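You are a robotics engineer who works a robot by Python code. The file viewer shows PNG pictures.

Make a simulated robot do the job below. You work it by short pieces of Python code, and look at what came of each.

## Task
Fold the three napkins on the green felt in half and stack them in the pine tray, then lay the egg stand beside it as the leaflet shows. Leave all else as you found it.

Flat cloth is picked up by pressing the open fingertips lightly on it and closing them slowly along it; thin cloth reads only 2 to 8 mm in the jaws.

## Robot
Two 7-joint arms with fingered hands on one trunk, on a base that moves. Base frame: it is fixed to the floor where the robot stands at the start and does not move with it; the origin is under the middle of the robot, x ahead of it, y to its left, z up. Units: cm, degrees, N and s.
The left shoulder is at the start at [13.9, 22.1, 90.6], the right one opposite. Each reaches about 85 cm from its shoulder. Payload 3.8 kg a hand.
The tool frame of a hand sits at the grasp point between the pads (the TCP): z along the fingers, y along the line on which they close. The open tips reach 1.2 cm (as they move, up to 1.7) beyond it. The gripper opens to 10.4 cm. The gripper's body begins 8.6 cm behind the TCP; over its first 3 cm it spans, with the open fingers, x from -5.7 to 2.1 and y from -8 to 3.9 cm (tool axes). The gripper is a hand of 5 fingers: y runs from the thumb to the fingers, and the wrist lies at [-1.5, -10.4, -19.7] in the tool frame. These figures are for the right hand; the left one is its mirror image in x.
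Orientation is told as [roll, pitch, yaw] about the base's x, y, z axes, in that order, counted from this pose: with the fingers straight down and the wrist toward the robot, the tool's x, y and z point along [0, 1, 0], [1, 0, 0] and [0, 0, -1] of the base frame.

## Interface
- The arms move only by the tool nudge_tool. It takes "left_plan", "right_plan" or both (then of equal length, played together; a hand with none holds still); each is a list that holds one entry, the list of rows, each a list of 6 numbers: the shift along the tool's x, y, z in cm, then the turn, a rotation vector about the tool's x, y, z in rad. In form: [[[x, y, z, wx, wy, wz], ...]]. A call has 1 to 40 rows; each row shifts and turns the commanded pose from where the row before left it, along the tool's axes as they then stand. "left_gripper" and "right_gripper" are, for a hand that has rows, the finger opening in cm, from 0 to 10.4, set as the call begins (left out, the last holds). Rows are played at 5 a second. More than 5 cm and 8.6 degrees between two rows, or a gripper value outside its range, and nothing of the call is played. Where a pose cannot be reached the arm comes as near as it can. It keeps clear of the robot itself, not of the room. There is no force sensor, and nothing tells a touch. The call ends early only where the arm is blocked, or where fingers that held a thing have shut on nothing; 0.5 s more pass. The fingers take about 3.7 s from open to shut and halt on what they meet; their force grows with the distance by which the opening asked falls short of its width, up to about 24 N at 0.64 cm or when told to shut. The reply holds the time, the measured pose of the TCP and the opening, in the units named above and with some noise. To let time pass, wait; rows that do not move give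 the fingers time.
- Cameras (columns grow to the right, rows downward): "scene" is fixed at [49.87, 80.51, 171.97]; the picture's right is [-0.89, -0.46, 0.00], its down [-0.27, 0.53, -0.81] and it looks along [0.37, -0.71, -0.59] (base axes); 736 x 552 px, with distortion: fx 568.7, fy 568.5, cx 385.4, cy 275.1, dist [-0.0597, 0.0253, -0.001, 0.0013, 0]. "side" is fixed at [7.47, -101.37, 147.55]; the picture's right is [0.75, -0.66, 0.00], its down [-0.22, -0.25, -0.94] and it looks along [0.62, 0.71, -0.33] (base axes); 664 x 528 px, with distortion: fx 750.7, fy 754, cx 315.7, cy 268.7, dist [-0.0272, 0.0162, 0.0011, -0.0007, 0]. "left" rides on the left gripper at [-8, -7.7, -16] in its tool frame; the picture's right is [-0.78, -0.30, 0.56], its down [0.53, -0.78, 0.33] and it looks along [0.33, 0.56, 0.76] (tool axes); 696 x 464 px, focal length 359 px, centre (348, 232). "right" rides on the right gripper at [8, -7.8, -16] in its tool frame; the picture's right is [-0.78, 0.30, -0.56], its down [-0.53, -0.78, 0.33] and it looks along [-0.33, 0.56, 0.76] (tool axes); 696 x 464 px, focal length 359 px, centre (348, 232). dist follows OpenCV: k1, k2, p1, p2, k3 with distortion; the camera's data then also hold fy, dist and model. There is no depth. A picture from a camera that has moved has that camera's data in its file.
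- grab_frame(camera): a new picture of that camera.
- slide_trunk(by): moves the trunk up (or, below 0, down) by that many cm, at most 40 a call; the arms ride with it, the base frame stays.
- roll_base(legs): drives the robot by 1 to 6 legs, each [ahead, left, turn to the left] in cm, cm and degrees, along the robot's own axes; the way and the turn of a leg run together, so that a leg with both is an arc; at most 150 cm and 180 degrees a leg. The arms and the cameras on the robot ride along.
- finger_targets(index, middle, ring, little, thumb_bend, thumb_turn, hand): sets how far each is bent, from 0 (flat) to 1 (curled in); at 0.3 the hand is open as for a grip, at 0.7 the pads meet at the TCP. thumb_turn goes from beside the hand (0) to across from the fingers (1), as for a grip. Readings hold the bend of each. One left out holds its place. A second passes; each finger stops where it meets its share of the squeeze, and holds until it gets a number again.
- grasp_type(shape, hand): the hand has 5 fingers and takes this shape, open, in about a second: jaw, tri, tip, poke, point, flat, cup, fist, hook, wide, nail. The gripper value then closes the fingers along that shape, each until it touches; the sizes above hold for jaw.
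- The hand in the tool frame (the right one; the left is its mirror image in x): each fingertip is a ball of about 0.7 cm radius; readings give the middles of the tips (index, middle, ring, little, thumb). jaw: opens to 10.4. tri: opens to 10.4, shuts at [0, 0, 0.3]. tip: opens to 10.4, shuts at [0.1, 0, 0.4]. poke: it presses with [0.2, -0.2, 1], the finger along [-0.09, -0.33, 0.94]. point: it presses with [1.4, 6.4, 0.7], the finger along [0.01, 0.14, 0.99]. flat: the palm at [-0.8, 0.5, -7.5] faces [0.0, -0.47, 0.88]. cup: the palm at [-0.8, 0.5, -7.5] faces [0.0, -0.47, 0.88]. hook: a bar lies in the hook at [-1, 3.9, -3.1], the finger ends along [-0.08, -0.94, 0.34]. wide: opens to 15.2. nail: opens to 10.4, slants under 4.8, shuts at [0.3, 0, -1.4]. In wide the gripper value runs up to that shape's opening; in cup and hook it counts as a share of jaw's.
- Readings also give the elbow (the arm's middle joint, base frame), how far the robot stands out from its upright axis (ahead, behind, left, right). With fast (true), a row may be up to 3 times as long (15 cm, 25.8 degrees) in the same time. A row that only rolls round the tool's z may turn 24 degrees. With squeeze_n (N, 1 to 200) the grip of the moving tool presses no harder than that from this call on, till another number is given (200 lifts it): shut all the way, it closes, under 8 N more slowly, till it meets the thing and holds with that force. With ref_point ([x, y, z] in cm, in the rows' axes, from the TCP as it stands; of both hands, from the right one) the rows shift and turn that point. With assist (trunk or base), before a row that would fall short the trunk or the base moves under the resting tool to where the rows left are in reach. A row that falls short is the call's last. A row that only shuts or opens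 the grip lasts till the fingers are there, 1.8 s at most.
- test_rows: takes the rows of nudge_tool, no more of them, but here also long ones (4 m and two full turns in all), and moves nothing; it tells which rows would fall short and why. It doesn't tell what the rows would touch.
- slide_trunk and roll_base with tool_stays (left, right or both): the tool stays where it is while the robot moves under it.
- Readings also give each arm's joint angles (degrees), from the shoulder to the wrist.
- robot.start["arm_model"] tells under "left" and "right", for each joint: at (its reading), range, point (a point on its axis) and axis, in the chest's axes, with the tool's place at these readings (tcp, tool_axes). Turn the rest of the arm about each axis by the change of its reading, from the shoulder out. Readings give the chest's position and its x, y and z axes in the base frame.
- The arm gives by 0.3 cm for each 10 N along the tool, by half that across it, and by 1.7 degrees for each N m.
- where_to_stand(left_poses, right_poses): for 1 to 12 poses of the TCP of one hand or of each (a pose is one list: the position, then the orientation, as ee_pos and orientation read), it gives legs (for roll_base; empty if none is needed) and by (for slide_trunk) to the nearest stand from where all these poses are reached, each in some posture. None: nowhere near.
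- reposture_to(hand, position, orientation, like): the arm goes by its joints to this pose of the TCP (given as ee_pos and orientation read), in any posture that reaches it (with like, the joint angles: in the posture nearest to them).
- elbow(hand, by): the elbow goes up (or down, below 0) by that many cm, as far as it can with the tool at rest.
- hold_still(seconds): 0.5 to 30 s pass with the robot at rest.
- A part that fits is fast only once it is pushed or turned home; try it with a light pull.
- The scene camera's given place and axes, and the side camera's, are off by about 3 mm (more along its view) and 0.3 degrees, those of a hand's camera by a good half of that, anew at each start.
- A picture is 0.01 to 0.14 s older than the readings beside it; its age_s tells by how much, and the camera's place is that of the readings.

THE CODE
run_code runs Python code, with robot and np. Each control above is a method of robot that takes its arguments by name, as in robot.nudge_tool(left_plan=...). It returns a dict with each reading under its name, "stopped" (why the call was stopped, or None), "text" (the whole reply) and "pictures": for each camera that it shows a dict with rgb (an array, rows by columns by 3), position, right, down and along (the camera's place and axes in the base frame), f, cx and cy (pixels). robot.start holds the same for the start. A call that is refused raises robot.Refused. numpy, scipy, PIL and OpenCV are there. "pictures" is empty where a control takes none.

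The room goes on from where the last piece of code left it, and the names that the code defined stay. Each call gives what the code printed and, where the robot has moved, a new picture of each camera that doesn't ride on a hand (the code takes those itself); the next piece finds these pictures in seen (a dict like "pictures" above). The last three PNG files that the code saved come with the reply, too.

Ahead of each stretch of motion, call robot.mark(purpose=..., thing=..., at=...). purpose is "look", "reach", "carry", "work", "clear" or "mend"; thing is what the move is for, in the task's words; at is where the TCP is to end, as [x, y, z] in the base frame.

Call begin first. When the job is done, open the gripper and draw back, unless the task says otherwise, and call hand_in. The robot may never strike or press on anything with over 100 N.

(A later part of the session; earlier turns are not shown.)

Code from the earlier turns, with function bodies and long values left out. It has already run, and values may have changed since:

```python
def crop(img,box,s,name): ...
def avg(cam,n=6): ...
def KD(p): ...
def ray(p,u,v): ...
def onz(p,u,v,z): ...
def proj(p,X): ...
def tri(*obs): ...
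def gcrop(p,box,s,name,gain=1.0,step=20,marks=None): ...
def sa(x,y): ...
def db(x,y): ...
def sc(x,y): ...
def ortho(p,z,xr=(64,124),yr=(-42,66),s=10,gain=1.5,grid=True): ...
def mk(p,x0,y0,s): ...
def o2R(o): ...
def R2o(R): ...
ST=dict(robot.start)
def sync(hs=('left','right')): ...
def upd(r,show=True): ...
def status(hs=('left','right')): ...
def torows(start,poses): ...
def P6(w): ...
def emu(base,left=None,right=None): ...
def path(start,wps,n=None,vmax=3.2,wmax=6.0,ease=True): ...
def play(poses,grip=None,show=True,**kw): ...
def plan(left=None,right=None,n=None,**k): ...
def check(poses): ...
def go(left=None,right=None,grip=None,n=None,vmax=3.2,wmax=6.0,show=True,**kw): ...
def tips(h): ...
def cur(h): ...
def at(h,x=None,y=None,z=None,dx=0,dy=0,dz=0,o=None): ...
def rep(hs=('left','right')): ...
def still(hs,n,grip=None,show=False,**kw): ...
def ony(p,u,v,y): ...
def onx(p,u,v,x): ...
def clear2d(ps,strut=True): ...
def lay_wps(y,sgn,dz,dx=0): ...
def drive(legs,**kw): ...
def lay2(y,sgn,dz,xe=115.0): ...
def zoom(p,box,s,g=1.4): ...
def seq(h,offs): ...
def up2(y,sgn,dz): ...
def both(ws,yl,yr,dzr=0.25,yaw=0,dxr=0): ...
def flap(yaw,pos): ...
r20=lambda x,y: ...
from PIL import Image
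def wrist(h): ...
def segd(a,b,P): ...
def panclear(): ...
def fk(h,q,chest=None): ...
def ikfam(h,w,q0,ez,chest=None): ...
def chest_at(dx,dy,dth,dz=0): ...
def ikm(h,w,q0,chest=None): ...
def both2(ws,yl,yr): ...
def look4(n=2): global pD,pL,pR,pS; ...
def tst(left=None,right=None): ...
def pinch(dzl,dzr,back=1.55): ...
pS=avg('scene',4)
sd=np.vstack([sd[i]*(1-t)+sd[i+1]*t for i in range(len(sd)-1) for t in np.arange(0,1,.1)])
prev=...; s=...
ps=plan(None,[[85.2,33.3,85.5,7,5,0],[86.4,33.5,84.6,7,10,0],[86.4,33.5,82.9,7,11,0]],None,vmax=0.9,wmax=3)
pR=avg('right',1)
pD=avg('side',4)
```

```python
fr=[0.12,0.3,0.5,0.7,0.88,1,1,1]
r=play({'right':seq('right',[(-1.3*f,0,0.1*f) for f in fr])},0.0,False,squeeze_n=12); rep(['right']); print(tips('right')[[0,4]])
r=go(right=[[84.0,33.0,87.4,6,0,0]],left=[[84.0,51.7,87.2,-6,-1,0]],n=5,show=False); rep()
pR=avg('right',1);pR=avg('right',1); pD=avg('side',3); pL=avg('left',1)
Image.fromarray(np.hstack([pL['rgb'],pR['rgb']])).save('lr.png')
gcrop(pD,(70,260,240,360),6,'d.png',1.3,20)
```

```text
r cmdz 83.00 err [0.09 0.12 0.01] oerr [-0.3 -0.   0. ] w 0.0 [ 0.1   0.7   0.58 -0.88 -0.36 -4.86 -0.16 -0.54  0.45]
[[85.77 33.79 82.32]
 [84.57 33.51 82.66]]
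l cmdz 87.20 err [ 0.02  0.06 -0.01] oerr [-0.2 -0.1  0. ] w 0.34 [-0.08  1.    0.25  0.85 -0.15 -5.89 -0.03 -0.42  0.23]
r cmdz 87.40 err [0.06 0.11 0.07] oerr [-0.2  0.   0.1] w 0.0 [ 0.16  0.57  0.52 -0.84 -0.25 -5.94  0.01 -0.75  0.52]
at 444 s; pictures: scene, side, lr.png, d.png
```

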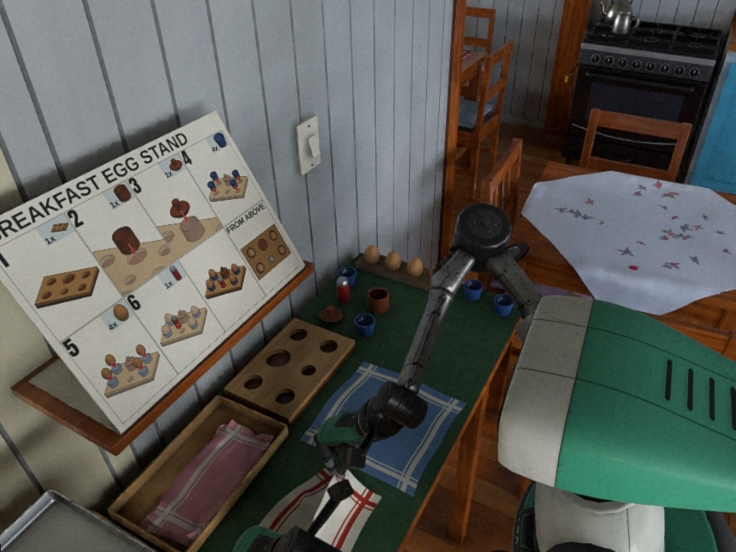

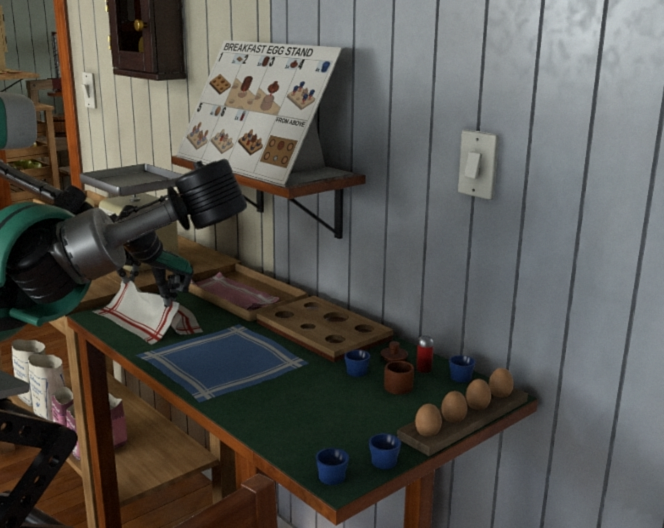

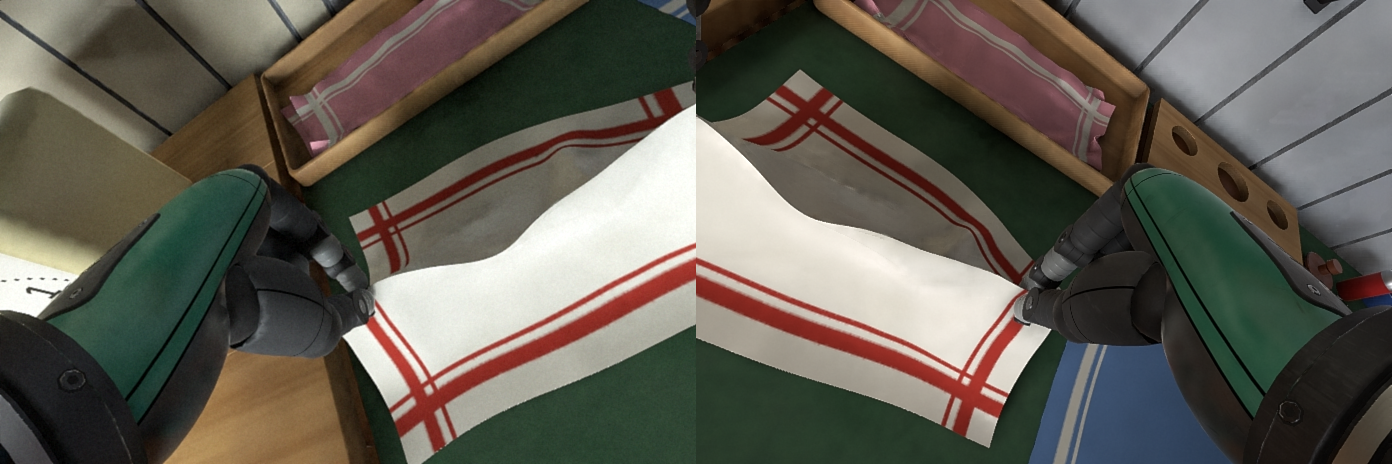

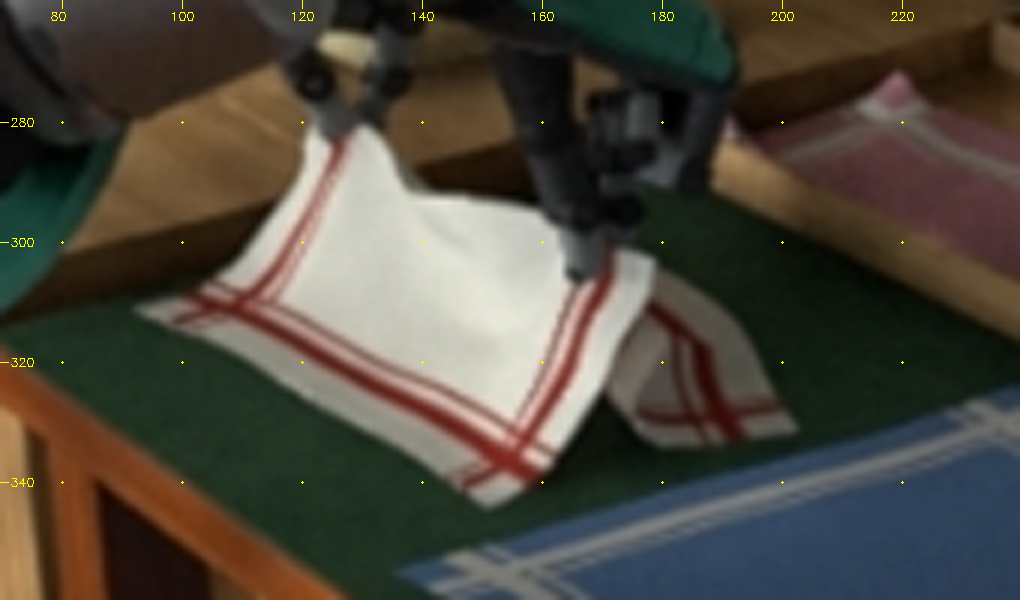

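```python
robot.mark(purpose='carry',thing='white napkin into the pine tray',at=[113.5,31.3,83.6])
YL,YR=51.1,31.3
r=go(left=[[84.6,51.5,92,-6,-4,0],[89,YL,96.3,-6,-18,0]],right=[[84.6,31.9,92.2,6,-4,0],[89,YR,96.5,6,-18,0]],vmax=2.0,show=True); rep()
pR=avg('right',1);pR=avg('right',1); pD=avg('side',4); pL=avg('left',1); pS=avg('scene',3)
Image.fromarray(np.hstack([pL['rgb'],pR['rgb']])).save('lr.png')
gcrop(pD,(110,220,240,330),8,'d.png',1.3,10)
gcrop(pS,(220,400,380,552),5.5,'s.png',1.3,20)
```

```text
t 446.0 stopped None base [37.82, 33.2, 13.7]
  left [88.96 51.11 96.26] [ -6.  -18.1   0. ] w 0.34 err [-0.04  0.01 -0.04] elbow [ 53.31  80.02 119.1 ]
  right [89.   31.36 96.5 ] [  5.9 -18.    0.2] w 0.0 err [ 0.    0.06 -0.  ] elbow [ 70.51  -3.91 120.29]
l cmdz 96.30 err [-0.04  0.01 -0.04] oerr [ 0.  -0.1 -0. ] w 0.34 [-0.1   1.02  0.45  0.85 -0.15 -5.89 -0.03 -0.42  0.23]
r cmdz 96.50 err [ 0.    0.06 -0.  ] oerr [-0.1 -0.   0.2] w 0.0 [ 0.23  0.45  0.46 -0.84 -0.25 -5.94  0.01 -0.75  0.52]
at 448 s; pictures: scene, side, lr.png, d.png, s.png
```

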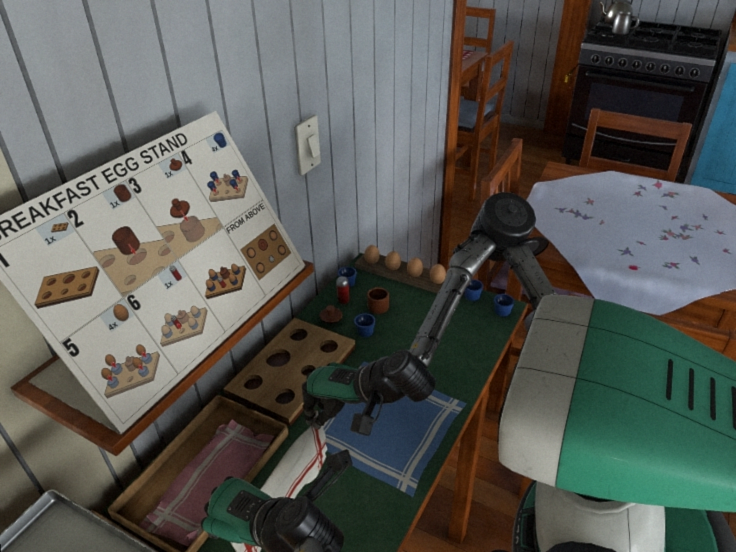

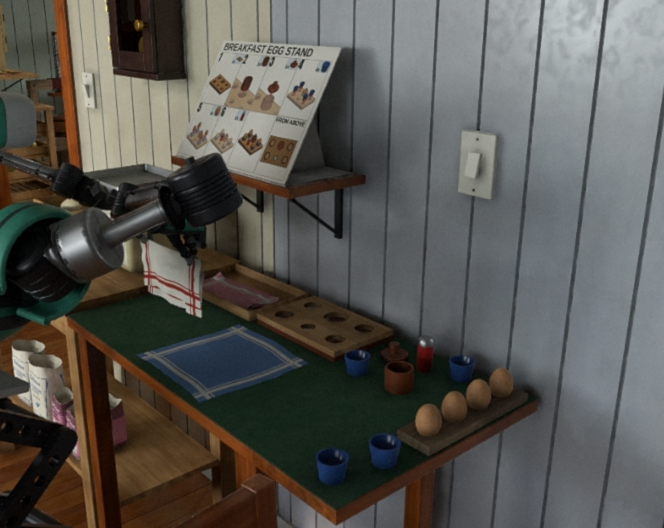

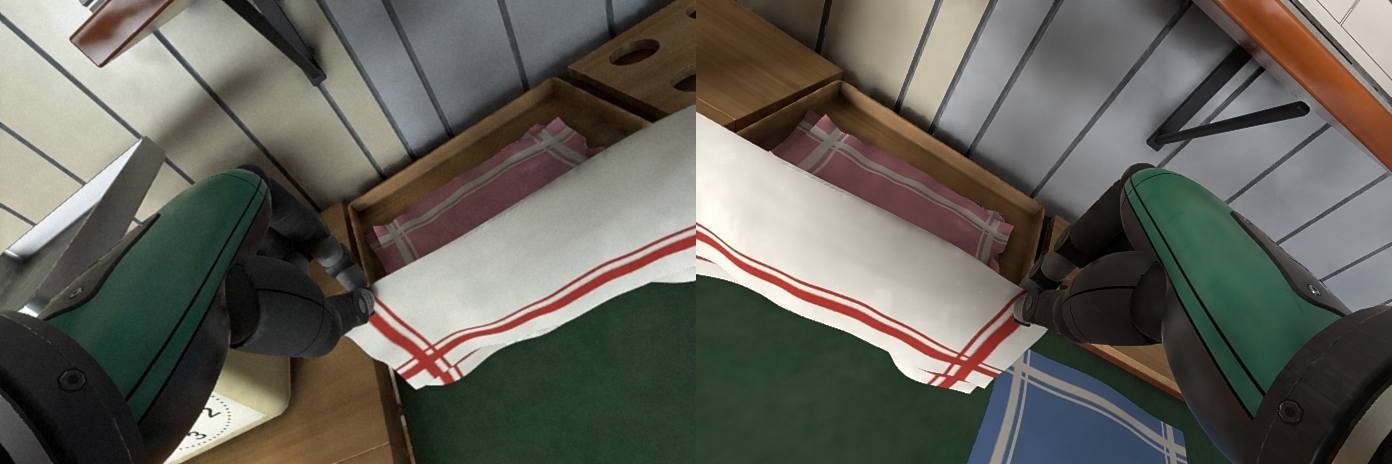

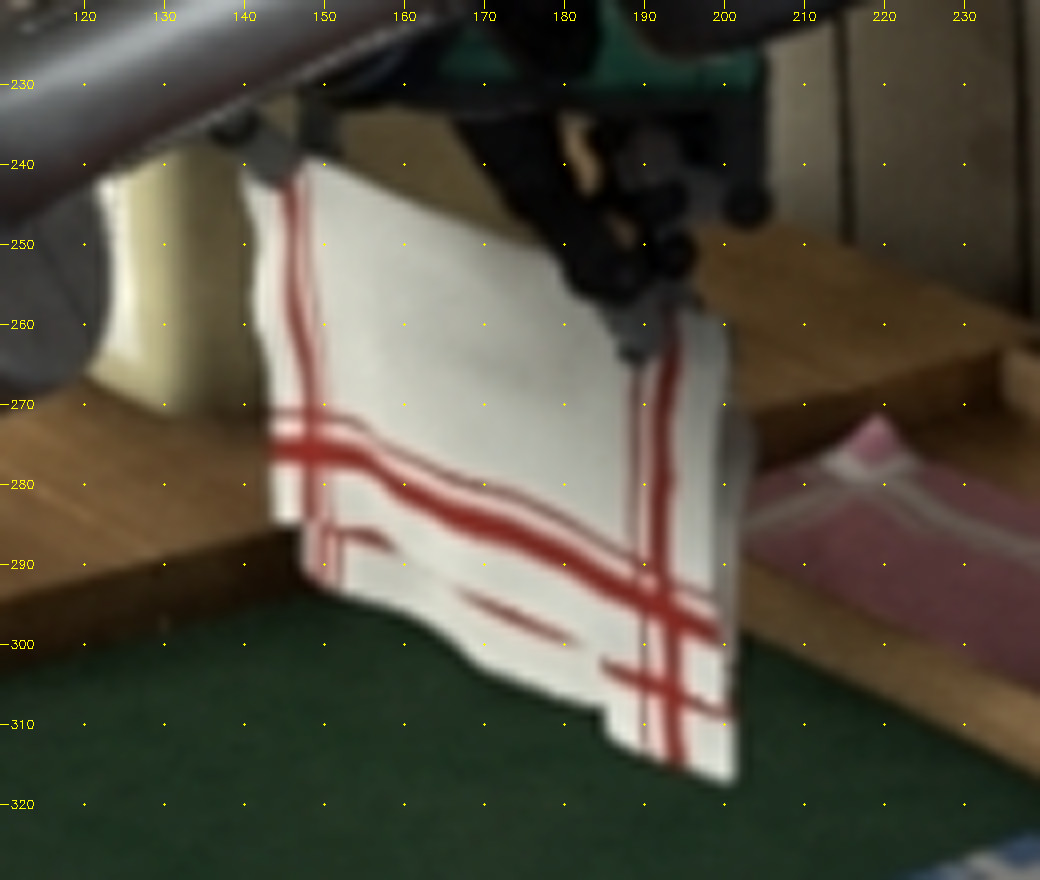

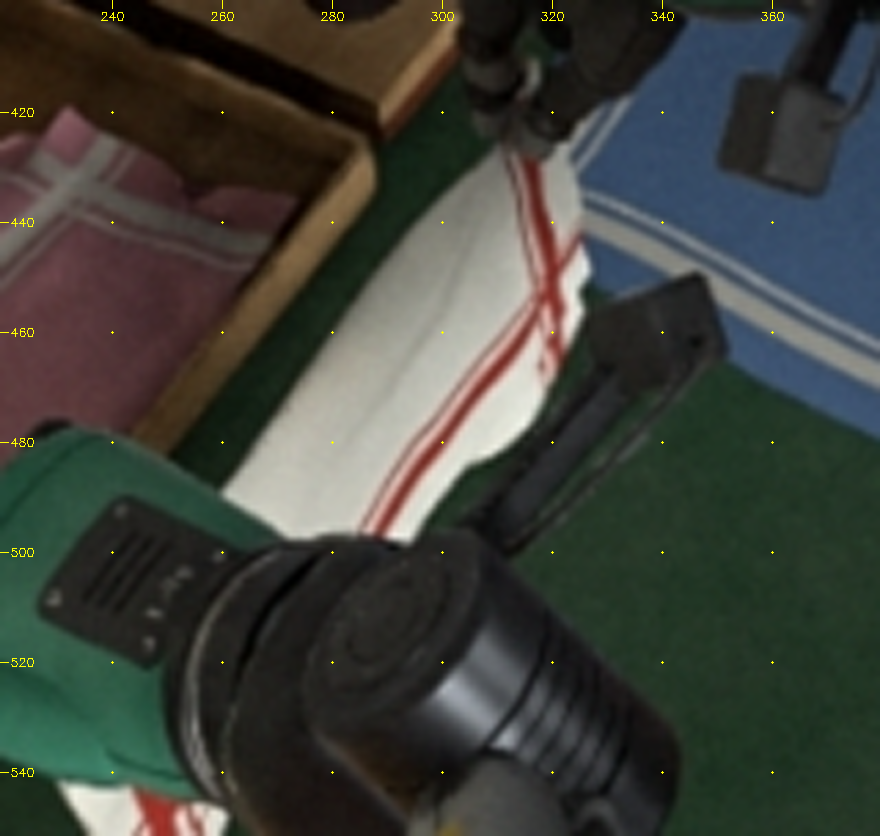

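```python
print(tri((pD,201,317),(pR,274,393)), tri((pD,147.5,291),(pL,414,388)), tri((pD,193.7,315),(pR,242,387)), tri((pD,149.5,292.5),(pL,449,382)))
print('near hem',tri((pD,144,284),(pL,393,372)))
for u,v in ((160,296.5),(172,303),(185,308)): print([np.round(onx(pD,u,v,x),1) for x in (88.5,89.5,90.5)])
b=both2([(97,95.9,-32,.2),(101.3,94.8,-38,.2),(102.8,93.4,-36,.2),(104.3,91.5,-31,.2),(108.3,87.5,-22,.2),(112.2,83.9,-14,.2)],YL,YR)
ps=plan(b['left'],b['right'],None,vmax=1.3,wmax=4); print(clear2d(ps['left']),check(ps),len(ps['left']))
```

```text
(array([89.16, 29.21, 83.31]), [0.17, 0.17]) (array([90.11, 54.15, 82.03]), [0.33, 0.33]) (array([88.78, 31.64, 83.09]), [0.11, 0.11]) (array([89.01, 51.06, 82.83]), [0.36, 0.36])
near hem (array([90.37, 54.94, 83.91]), [0.96, 0.96])
[array([88.5, 45.9, 83.3]), array([89.5, 47.7, 82.5]), array([90.5, 49.5, 81.7])]
[array([88.5, 40.5, 83.3]), array([89.5, 42.3, 82.5]), array([90.5, 44. , 81.7])]
[array([88.5, 34.9, 83.8]), array([89.5, 36.6, 83. ]), array([90.5, 38.3, 82.2])]
(np.float64(5.220411625778851), 'wall', 29) True 30
at 448 s; pictures: scene, side
```

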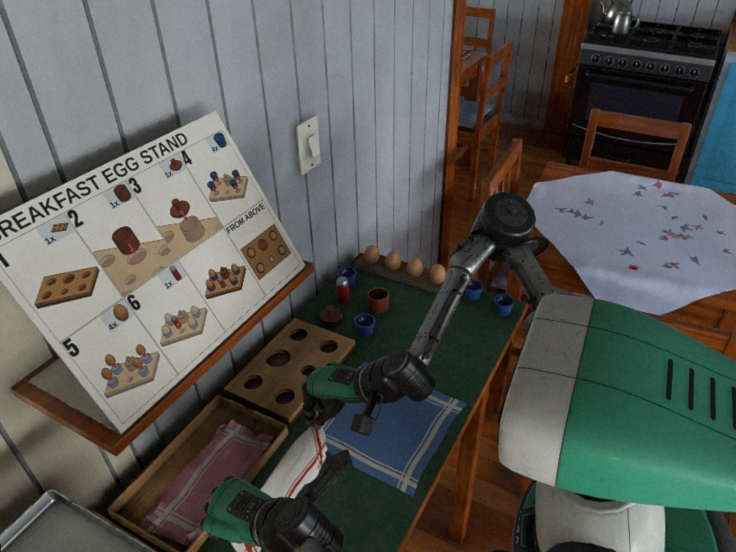

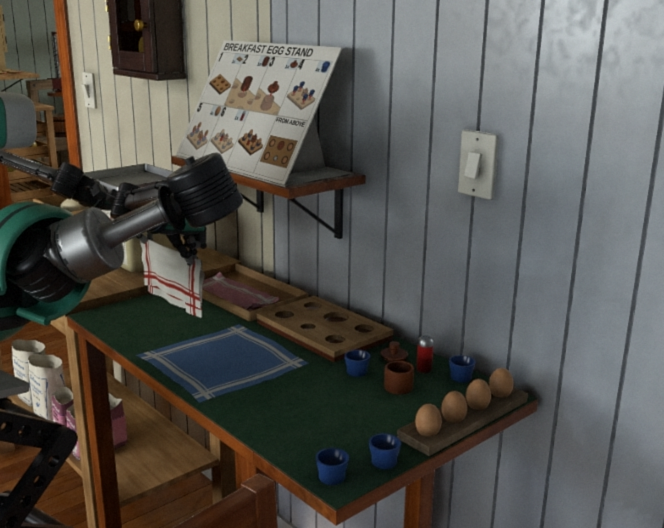

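```python
YL,YR=50.8,31.0
b=both2([(97,96.0,-33,.2),(101.0,95.3,-38,.2),(102.7,94.3,-37,.2),(104.0,92.4,-33,.2)],YL,YR)
ps=plan(b['left'],b['right'],None,vmax=1.3,wmax=4); print(clear2d(ps['left'])); assert check(ps)
r=play(ps); rep(); avg('left',1); look4()
```

```text
(np.float64(6.473213526058216), 'strut', 14)
t 451.7 stopped None base [37.82, 33.2, 13.7]
  left [103.94  50.82  92.43] [ -6.1 -33.    0.1] w 0.34 err [-0.06  0.02  0.03] elbow [ 61.6  75.3 113.8]
  right [104.03  31.14  92.67] [  5.7 -33.1   0.1] w 0.0 err [0.03 0.14 0.07] elbow [ 74.48  -0.39 117.2 ]
l cmdz 92.40 err [-0.06  0.02  0.03] oerr [-0.1  0.   0.1] w 0.34 [-0.1   1.02  0.45  0.85 -0.15 -5.89  0.05 -0.26  0.21]
r cmdz 92.60 err [0.03 0.14 0.07] oerr [-0.3 -0.1  0.1] w 0.0 [ 0.27  0.46  0.32 -0.84 -0.25 -5.94  0.   -0.74  0.49]
at 452 s; pictures: scene, side, d.png, s.png, lr.png
```

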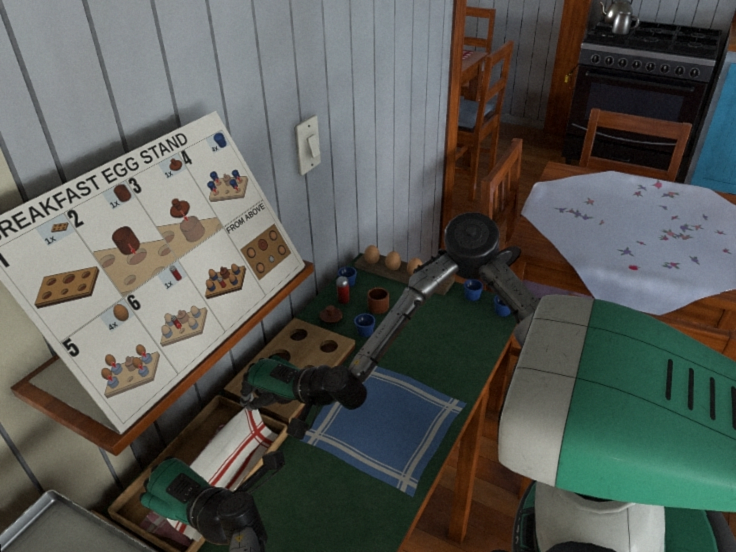

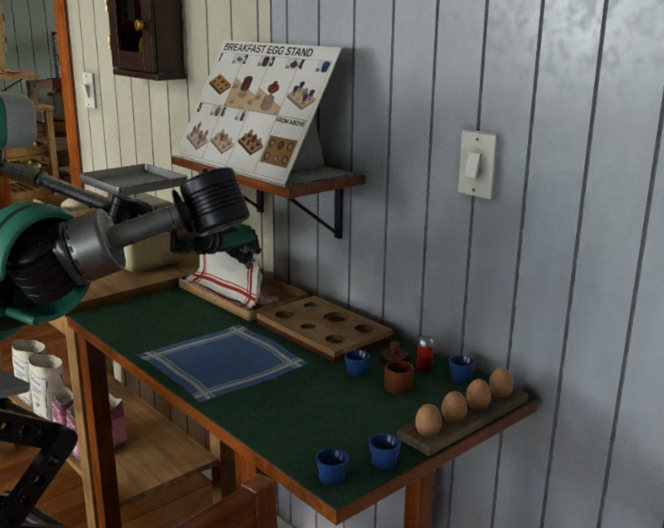

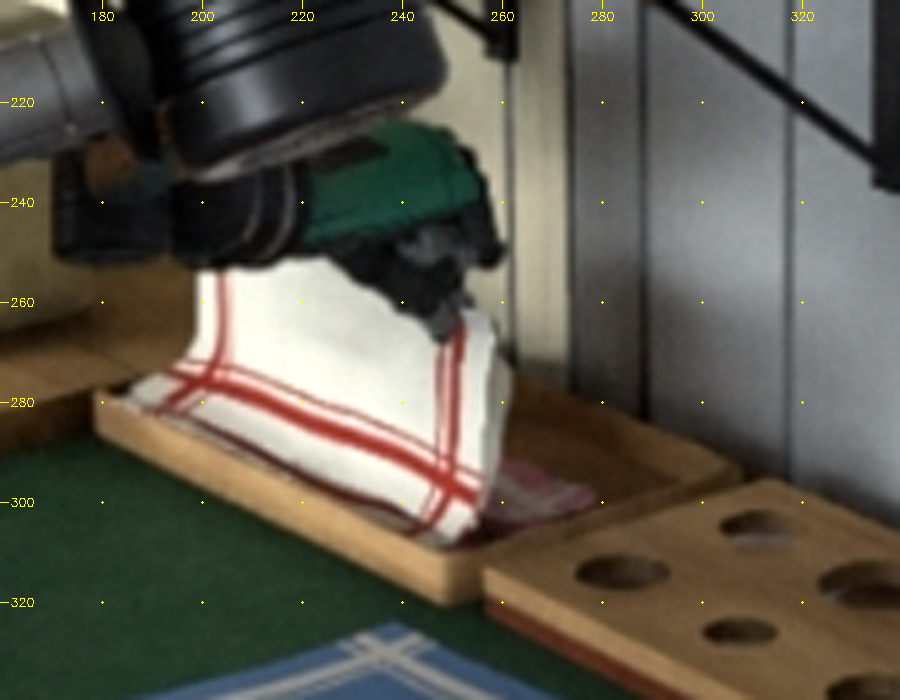

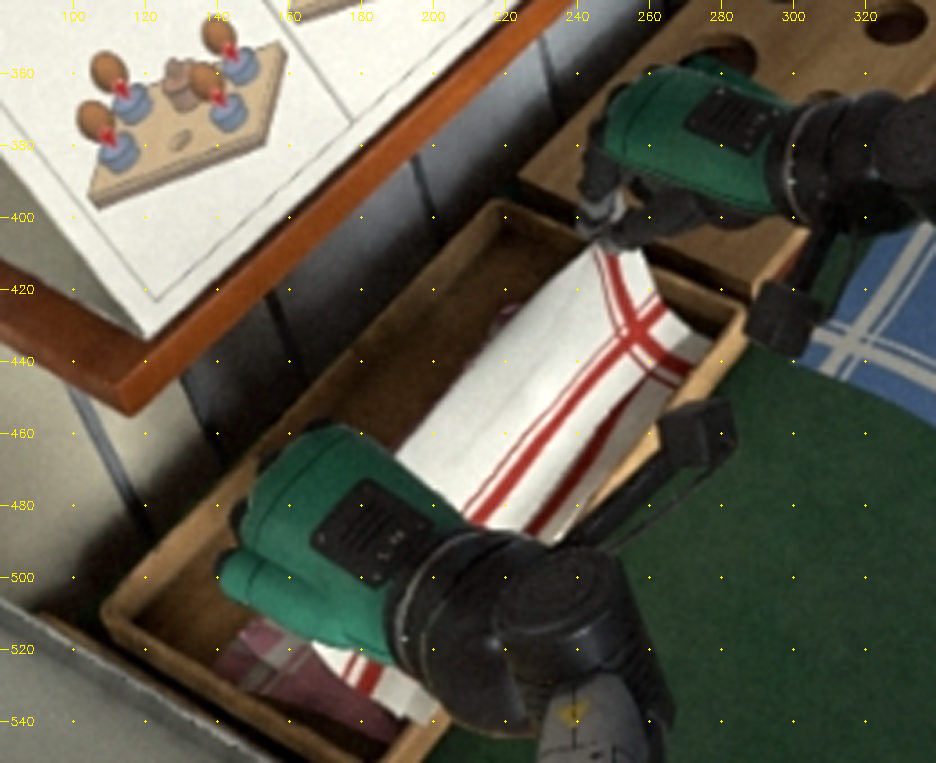

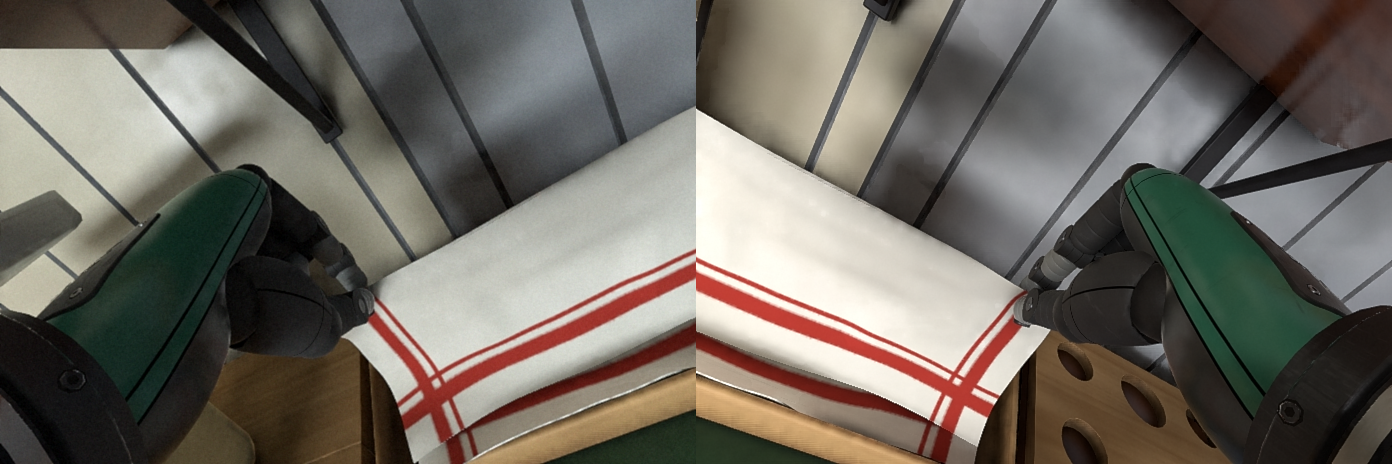

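```python
b=both2([(104.3,90.9,-31,.2),(105.4,89.5,-28,.2)],YL,YR)
ps=plan(b['left'],b['right'],None,vmax=0.9,wmax=4); assert check(ps)
r=play(ps); rep(); avg('left',1); look4()
```

```text
t 453.6 stopped None base [37.82, 33.2, 13.7]
  left [105.35  50.82  89.54] [ -6.1 -28.1   0.2] w 0.34 err [-0.05  0.02  0.04] elbow [ 62.9   73.82 113.31]
  right [105.44  31.13  89.72] [  6.  -28.2   0. ] w 0.0 err [0.04 0.13 0.02] elbow [ 75.22   0.41 116.41]
l cmdz 89.50 err [-0.05  0.02  0.04] oerr [-0.1 -0.1  0.2] w 0.34 [-0.1   1.02  0.45  0.85 -0.15 -5.89  0.05 -0.26  0.21]
r cmdz 89.70 err [0.04 0.13 0.02] oerr [-0.  -0.2  0. ] w 0.0 [ 0.28  0.55  0.53 -0.84 -0.25 -5.94  0.   -0.74  0.49]
at 458 s; pictures: scene, side, d.png, s.png, lr.png
```

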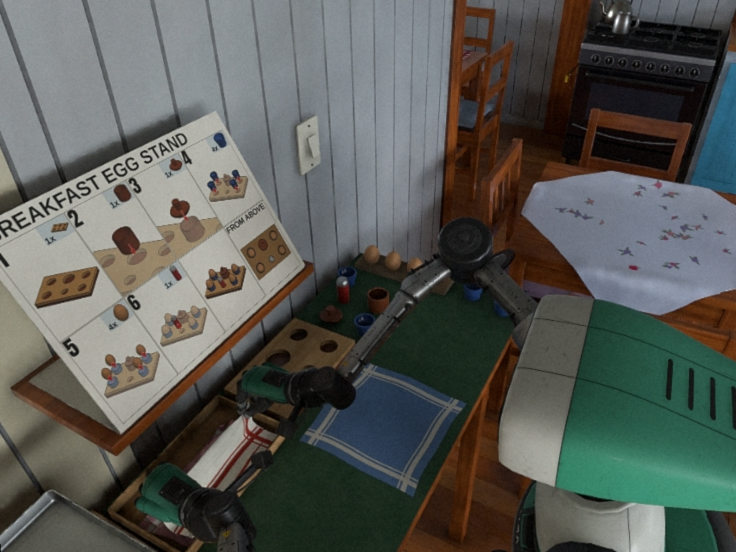

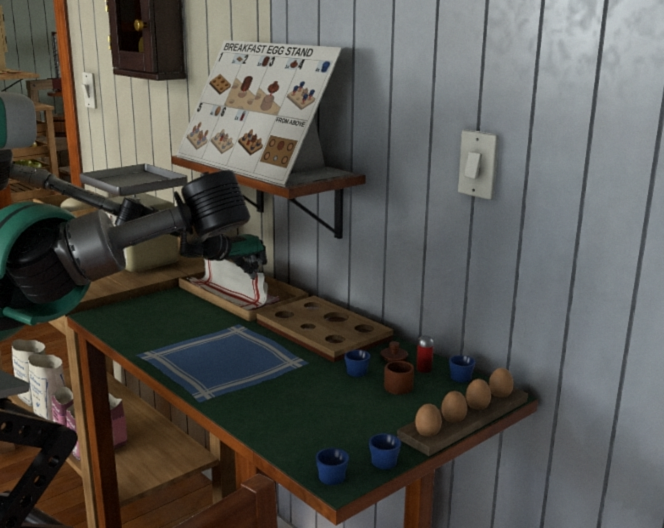

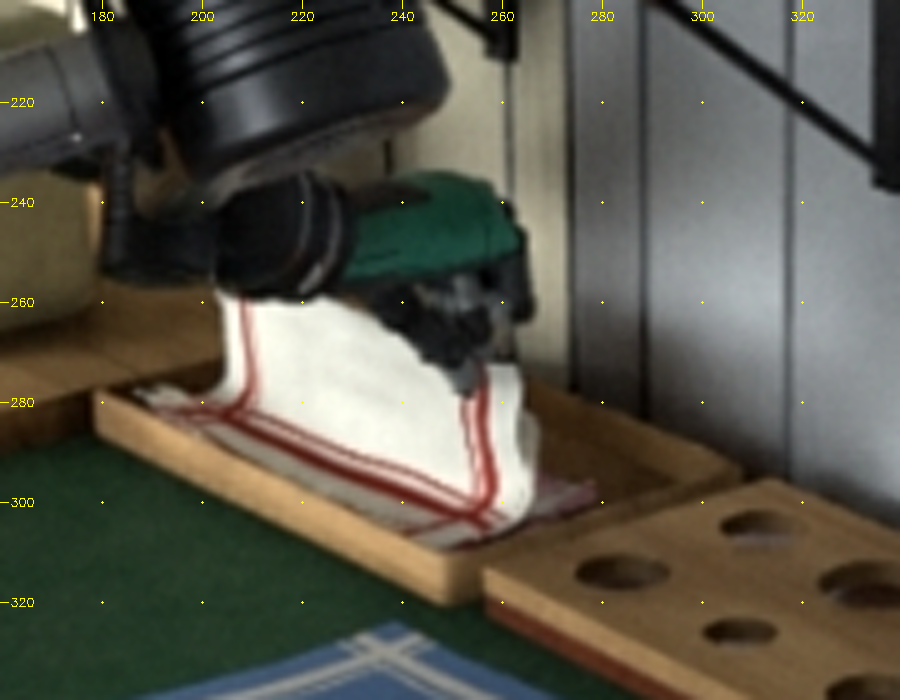

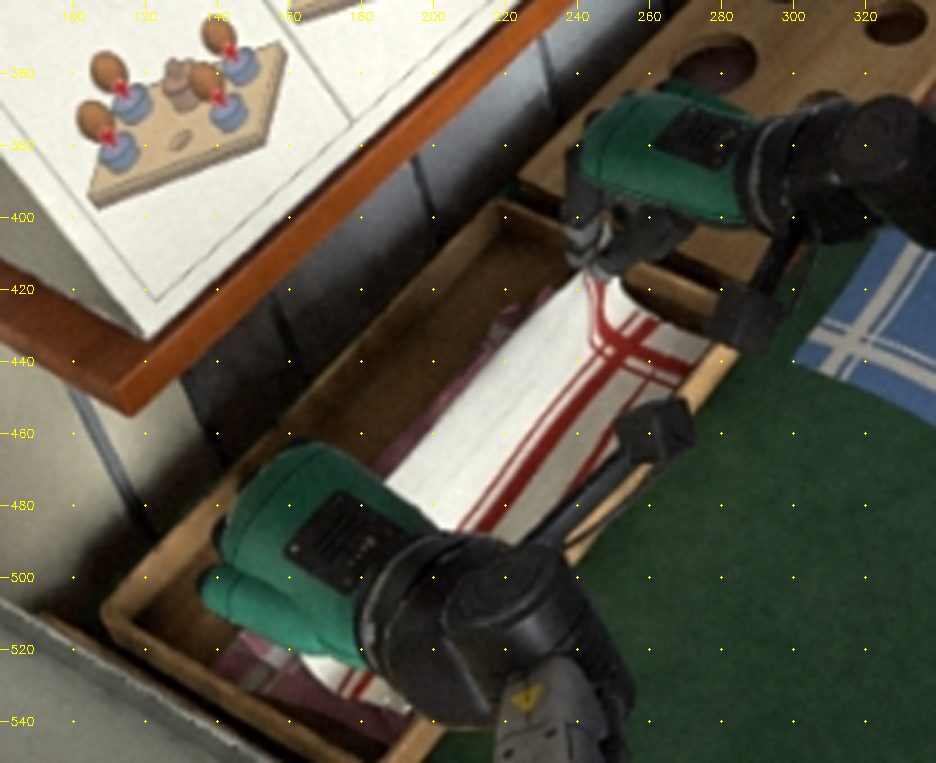

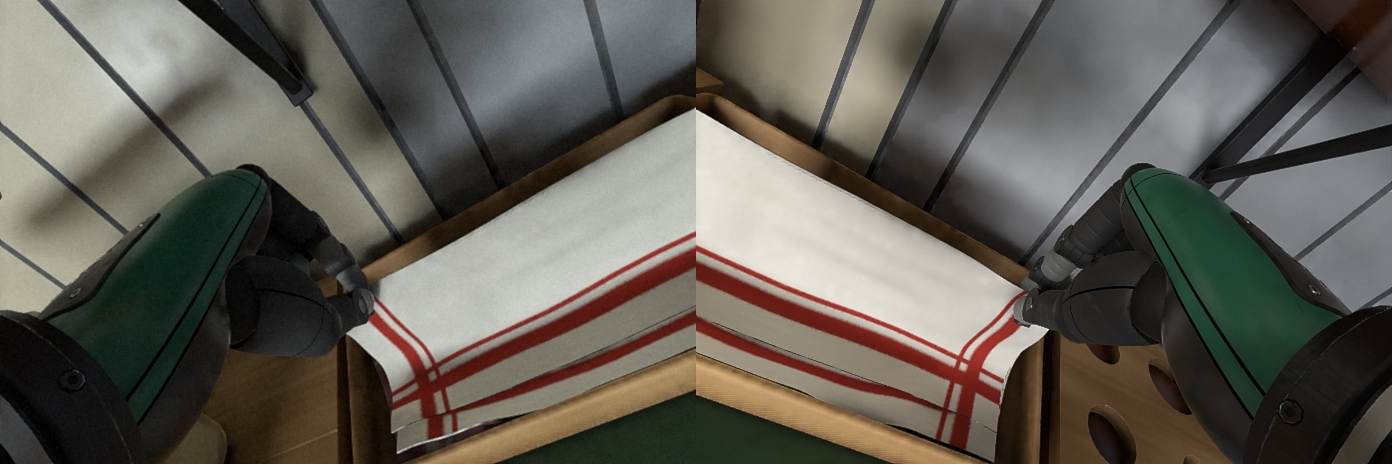

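```python
b=both2([(103.6,92.0,-32,.2),(101.4,93.0,-35,.2),(101.0,92.2,-35,.2)],YL,YR)
ps=plan(b['left'],b['right'],None,vmax=1.0,wmax=4); assert check(ps)
r=play(ps); rep(); avg('left',1); look4()
```

```text
t 464.3 stopped None base [37.82, 33.2, 13.7]
  left [100.94  50.84  92.22] [ -5.9 -34.9   0.1] w 0.34 err [-0.06  0.04  0.02] elbow [ 60.11  77.11 113.  ]
  right [101.03  31.18  92.45] [  5.8 -35.1  -0.2] w 0.0 err [0.03 0.18 0.05] elbow [ 74.21  -1.01 116.91]
l cmdz 92.20 err [-0.06  0.04  0.02] oerr [0.1 0.1 0.1] w 0.34 [-0.1   1.02  0.45  0.85 -0.15 -5.89  0.05 -0.26  0.21]
r cmdz 92.40 err [0.03 0.18 0.05] oerr [-0.2 -0.1 -0.2] w 0.0 [ 0.21  0.47  0.38 -0.84 -0.25 -5.94  0.   -0.74  0.49]
at 465 s; pictures: scene, side, d.png, s.png, lr.png
```

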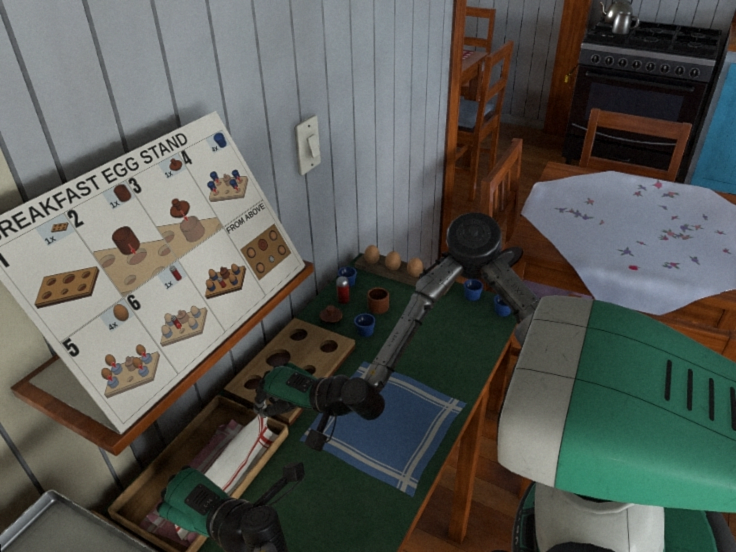

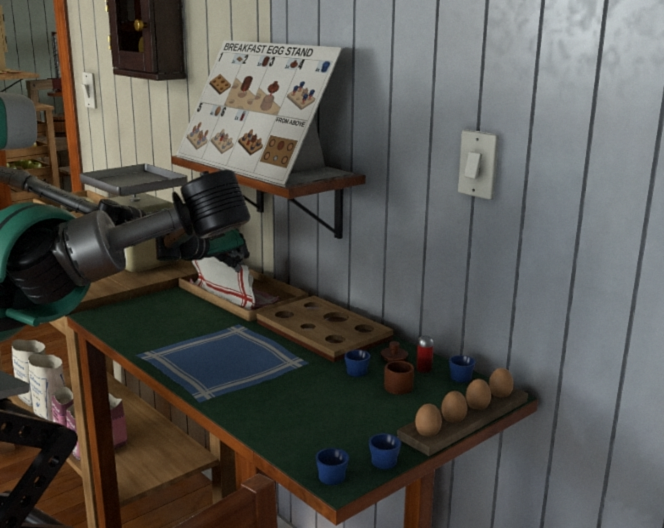

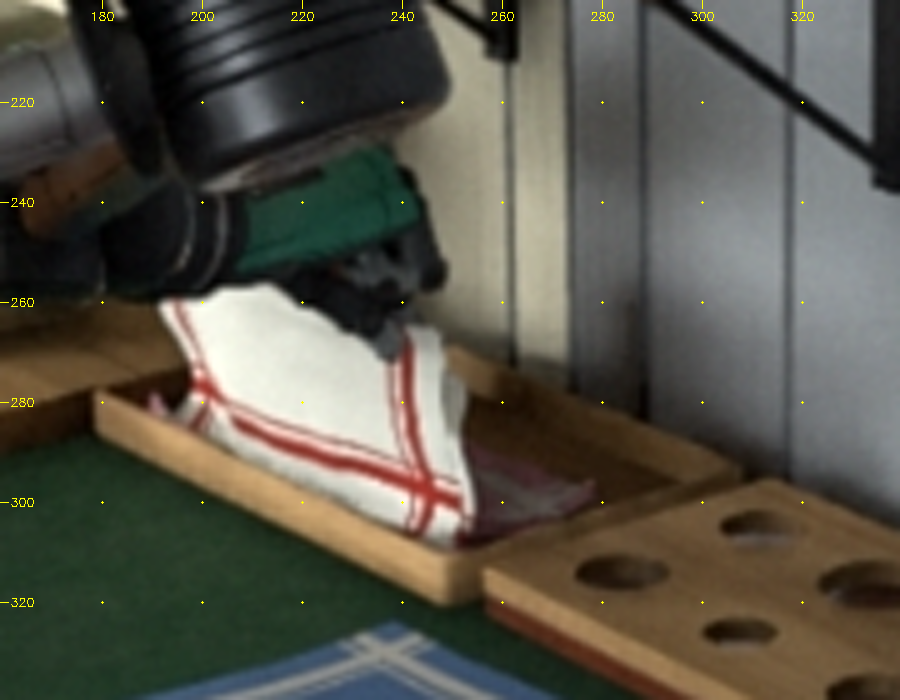

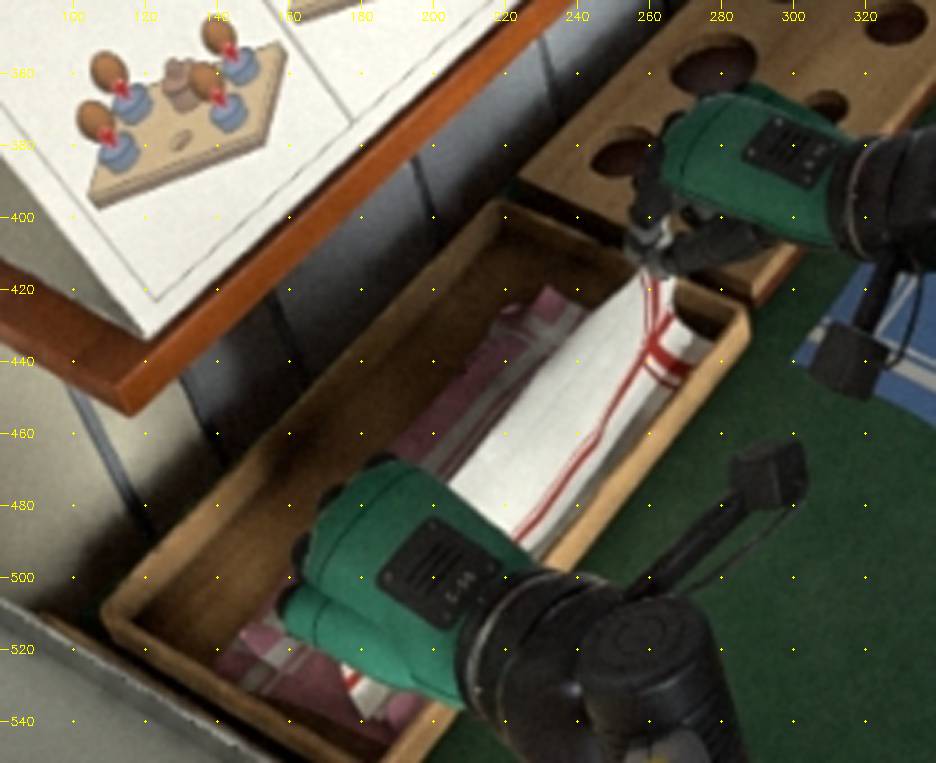

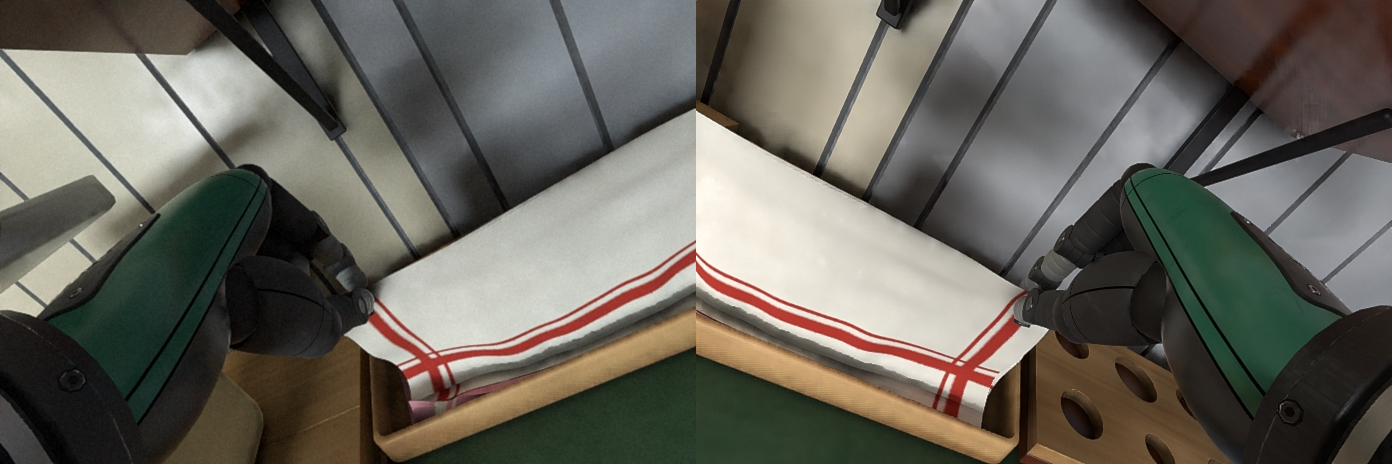

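```python
b=both2([(101.3,91.0,-34,.2),(102.6,89.7,-31,.2),(105.0,88.0,-27,.2)],YL,YR)
ps=plan(b['left'],b['right'],None,vmax=0.9,wmax=4); assert check(ps)
r=play(ps); rep(); avg('left',1); look4()
```

```text
t 467.5 stopped None base [37.82, 33.2, 13.7]
  left [105.    50.8   87.98] [ -6.  -27.3   0. ] w 0.34 err [ 0.    0.   -0.02] elbow [ 63.1   73.8  112.61]
  right [105.    31.12  88.25] [  6.1 -27.2   0. ] w 0.0 err [0.   0.12 0.05] elbow [ 75.39   0.5  115.89]
l cmdz 88.00 err [ 0.    0.   -0.02] oerr [ 0.  -0.3  0. ] w 0.34 [-0.1   1.02  0.45  0.85 -0.15 -5.89  0.05 -0.26  0.21]
r cmdz 88.20 err [0.   0.12 0.05] oerr [ 0.1 -0.2 -0. ] w 0.0 [ 0.2   0.46  0.46 -0.84 -0.25 -5.94  0.   -0.74  0.49]
at 468 s; pictures: scene, side, d.png, s.png, lr.png
```

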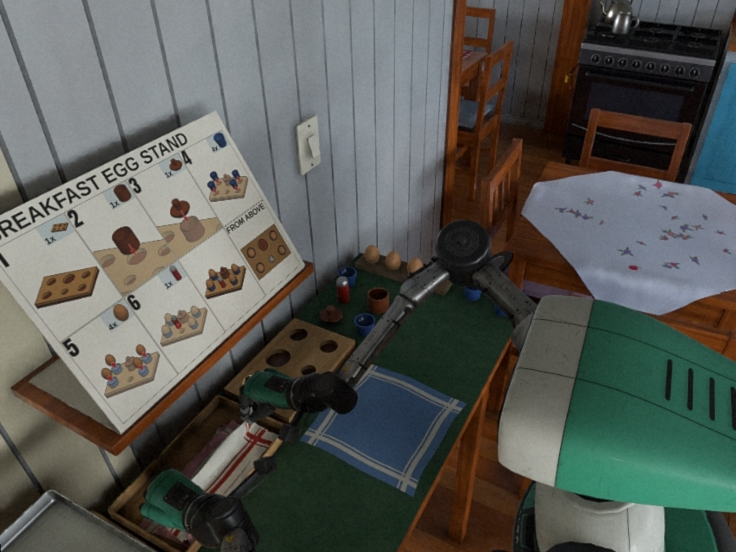

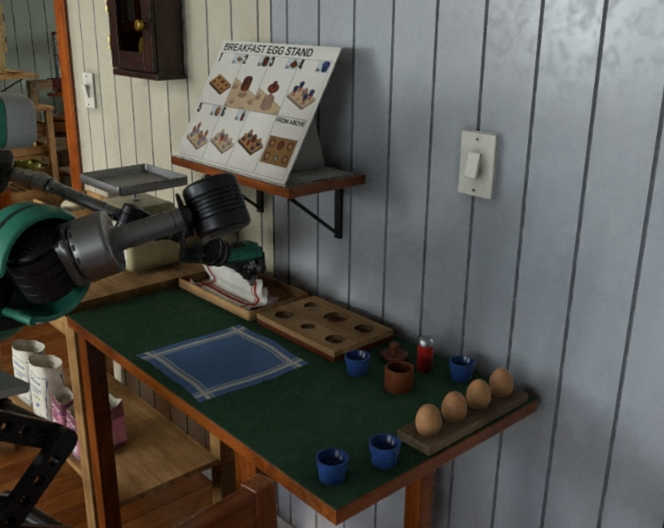

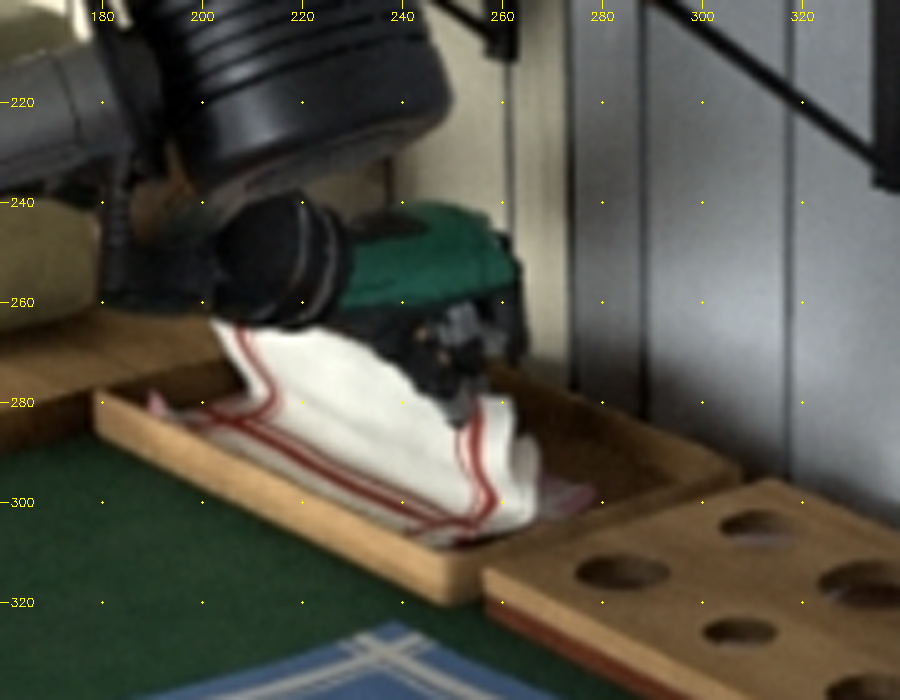

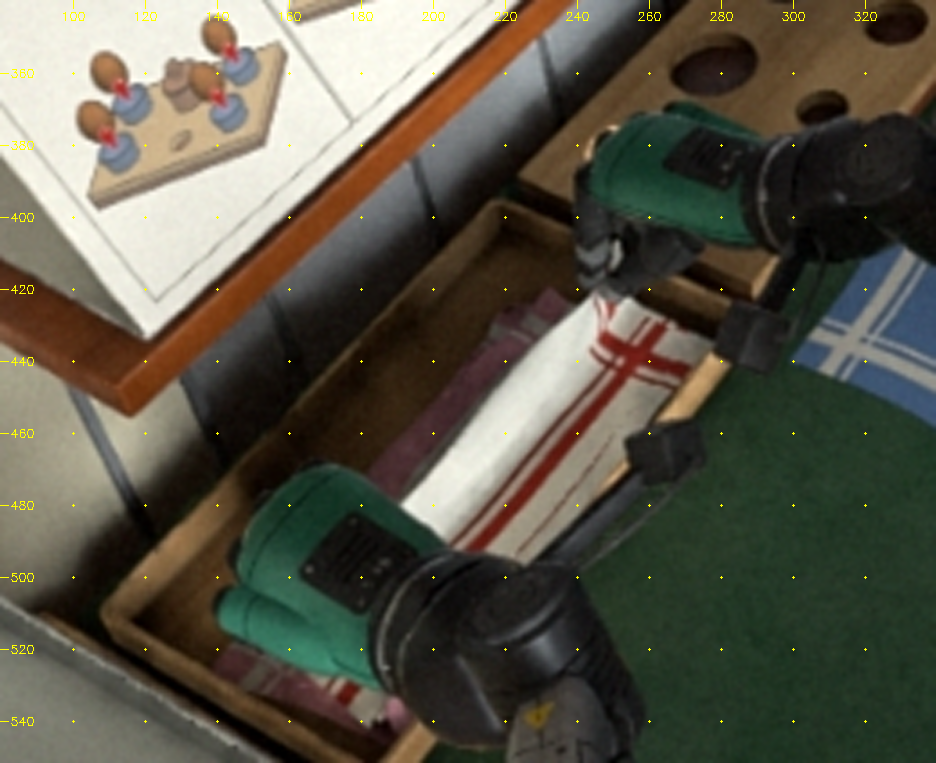

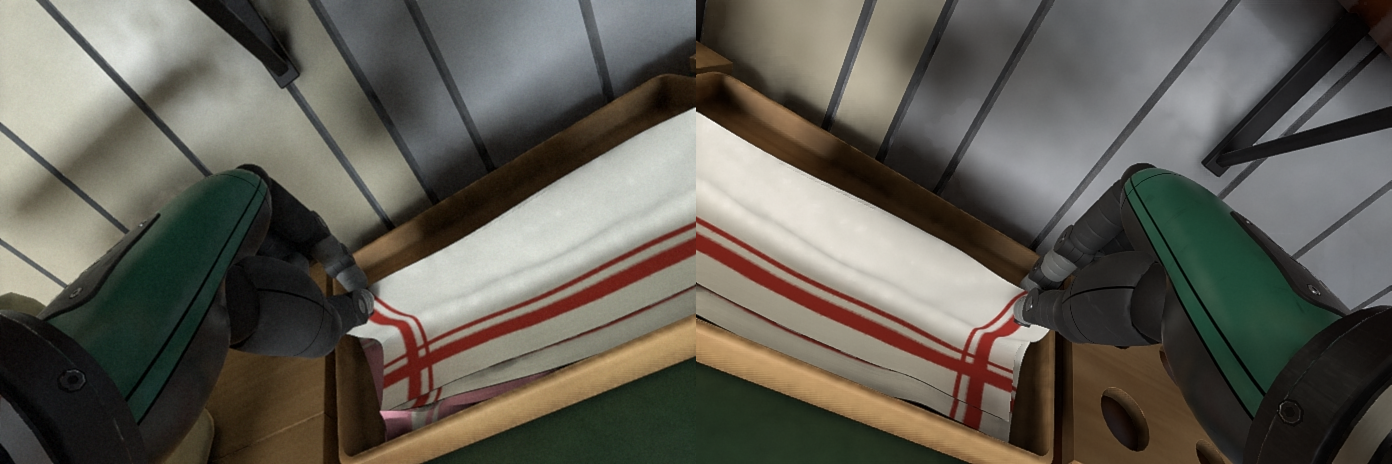

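```python
b=both2([(108.4,86.0,-23,.2),(111.4,83.9,-20,.2)],YL,YR)
ps=plan(b['left'],b['right'],None,vmax=1.1,wmax=4); assert check(ps)
r=play(ps); rep(); avg('left',1); look4()
a=ortho(pL,81.8,(98,120),(24,58),22,1.3); b=ortho(pR,82.0,(98,120),(24,58),22,1.3)
Image.fromarray(np.hstack([a,b])).save('o.png')
```

```text
t 470.6 stopped None base [37.82, 33.2, 13.7]
  left [111.4   50.82  83.94] [ -6.  -20.2   0.3] w 0.34 err [-0.    0.02  0.04] elbow [ 66.89  67.5  110.09]
  right [111.39  31.21  84.17] [  5.9 -20.1  -0.1] w 0.0 err [-0.01  0.21  0.07] elbow [ 77.5    4.29 114.29]
l cmdz 83.90 err [-0.    0.02  0.04] oerr [ 0.  -0.2  0.3] w 0.34 [-0.1   1.02  0.45  0.85 -0.15 -5.89  0.05 -0.26  0.21]
r cmdz 84.10 err [-0.01  0.21  0.07] oerr [-0.1 -0.1 -0.1] w 0.0 [ 0.2   0.46  0.46 -0.84 -0.25 -5.94 -0.04 -0.71  0.5 ]
at 471 s; pictures: scene, side, s.png, lr.png, o.png
```

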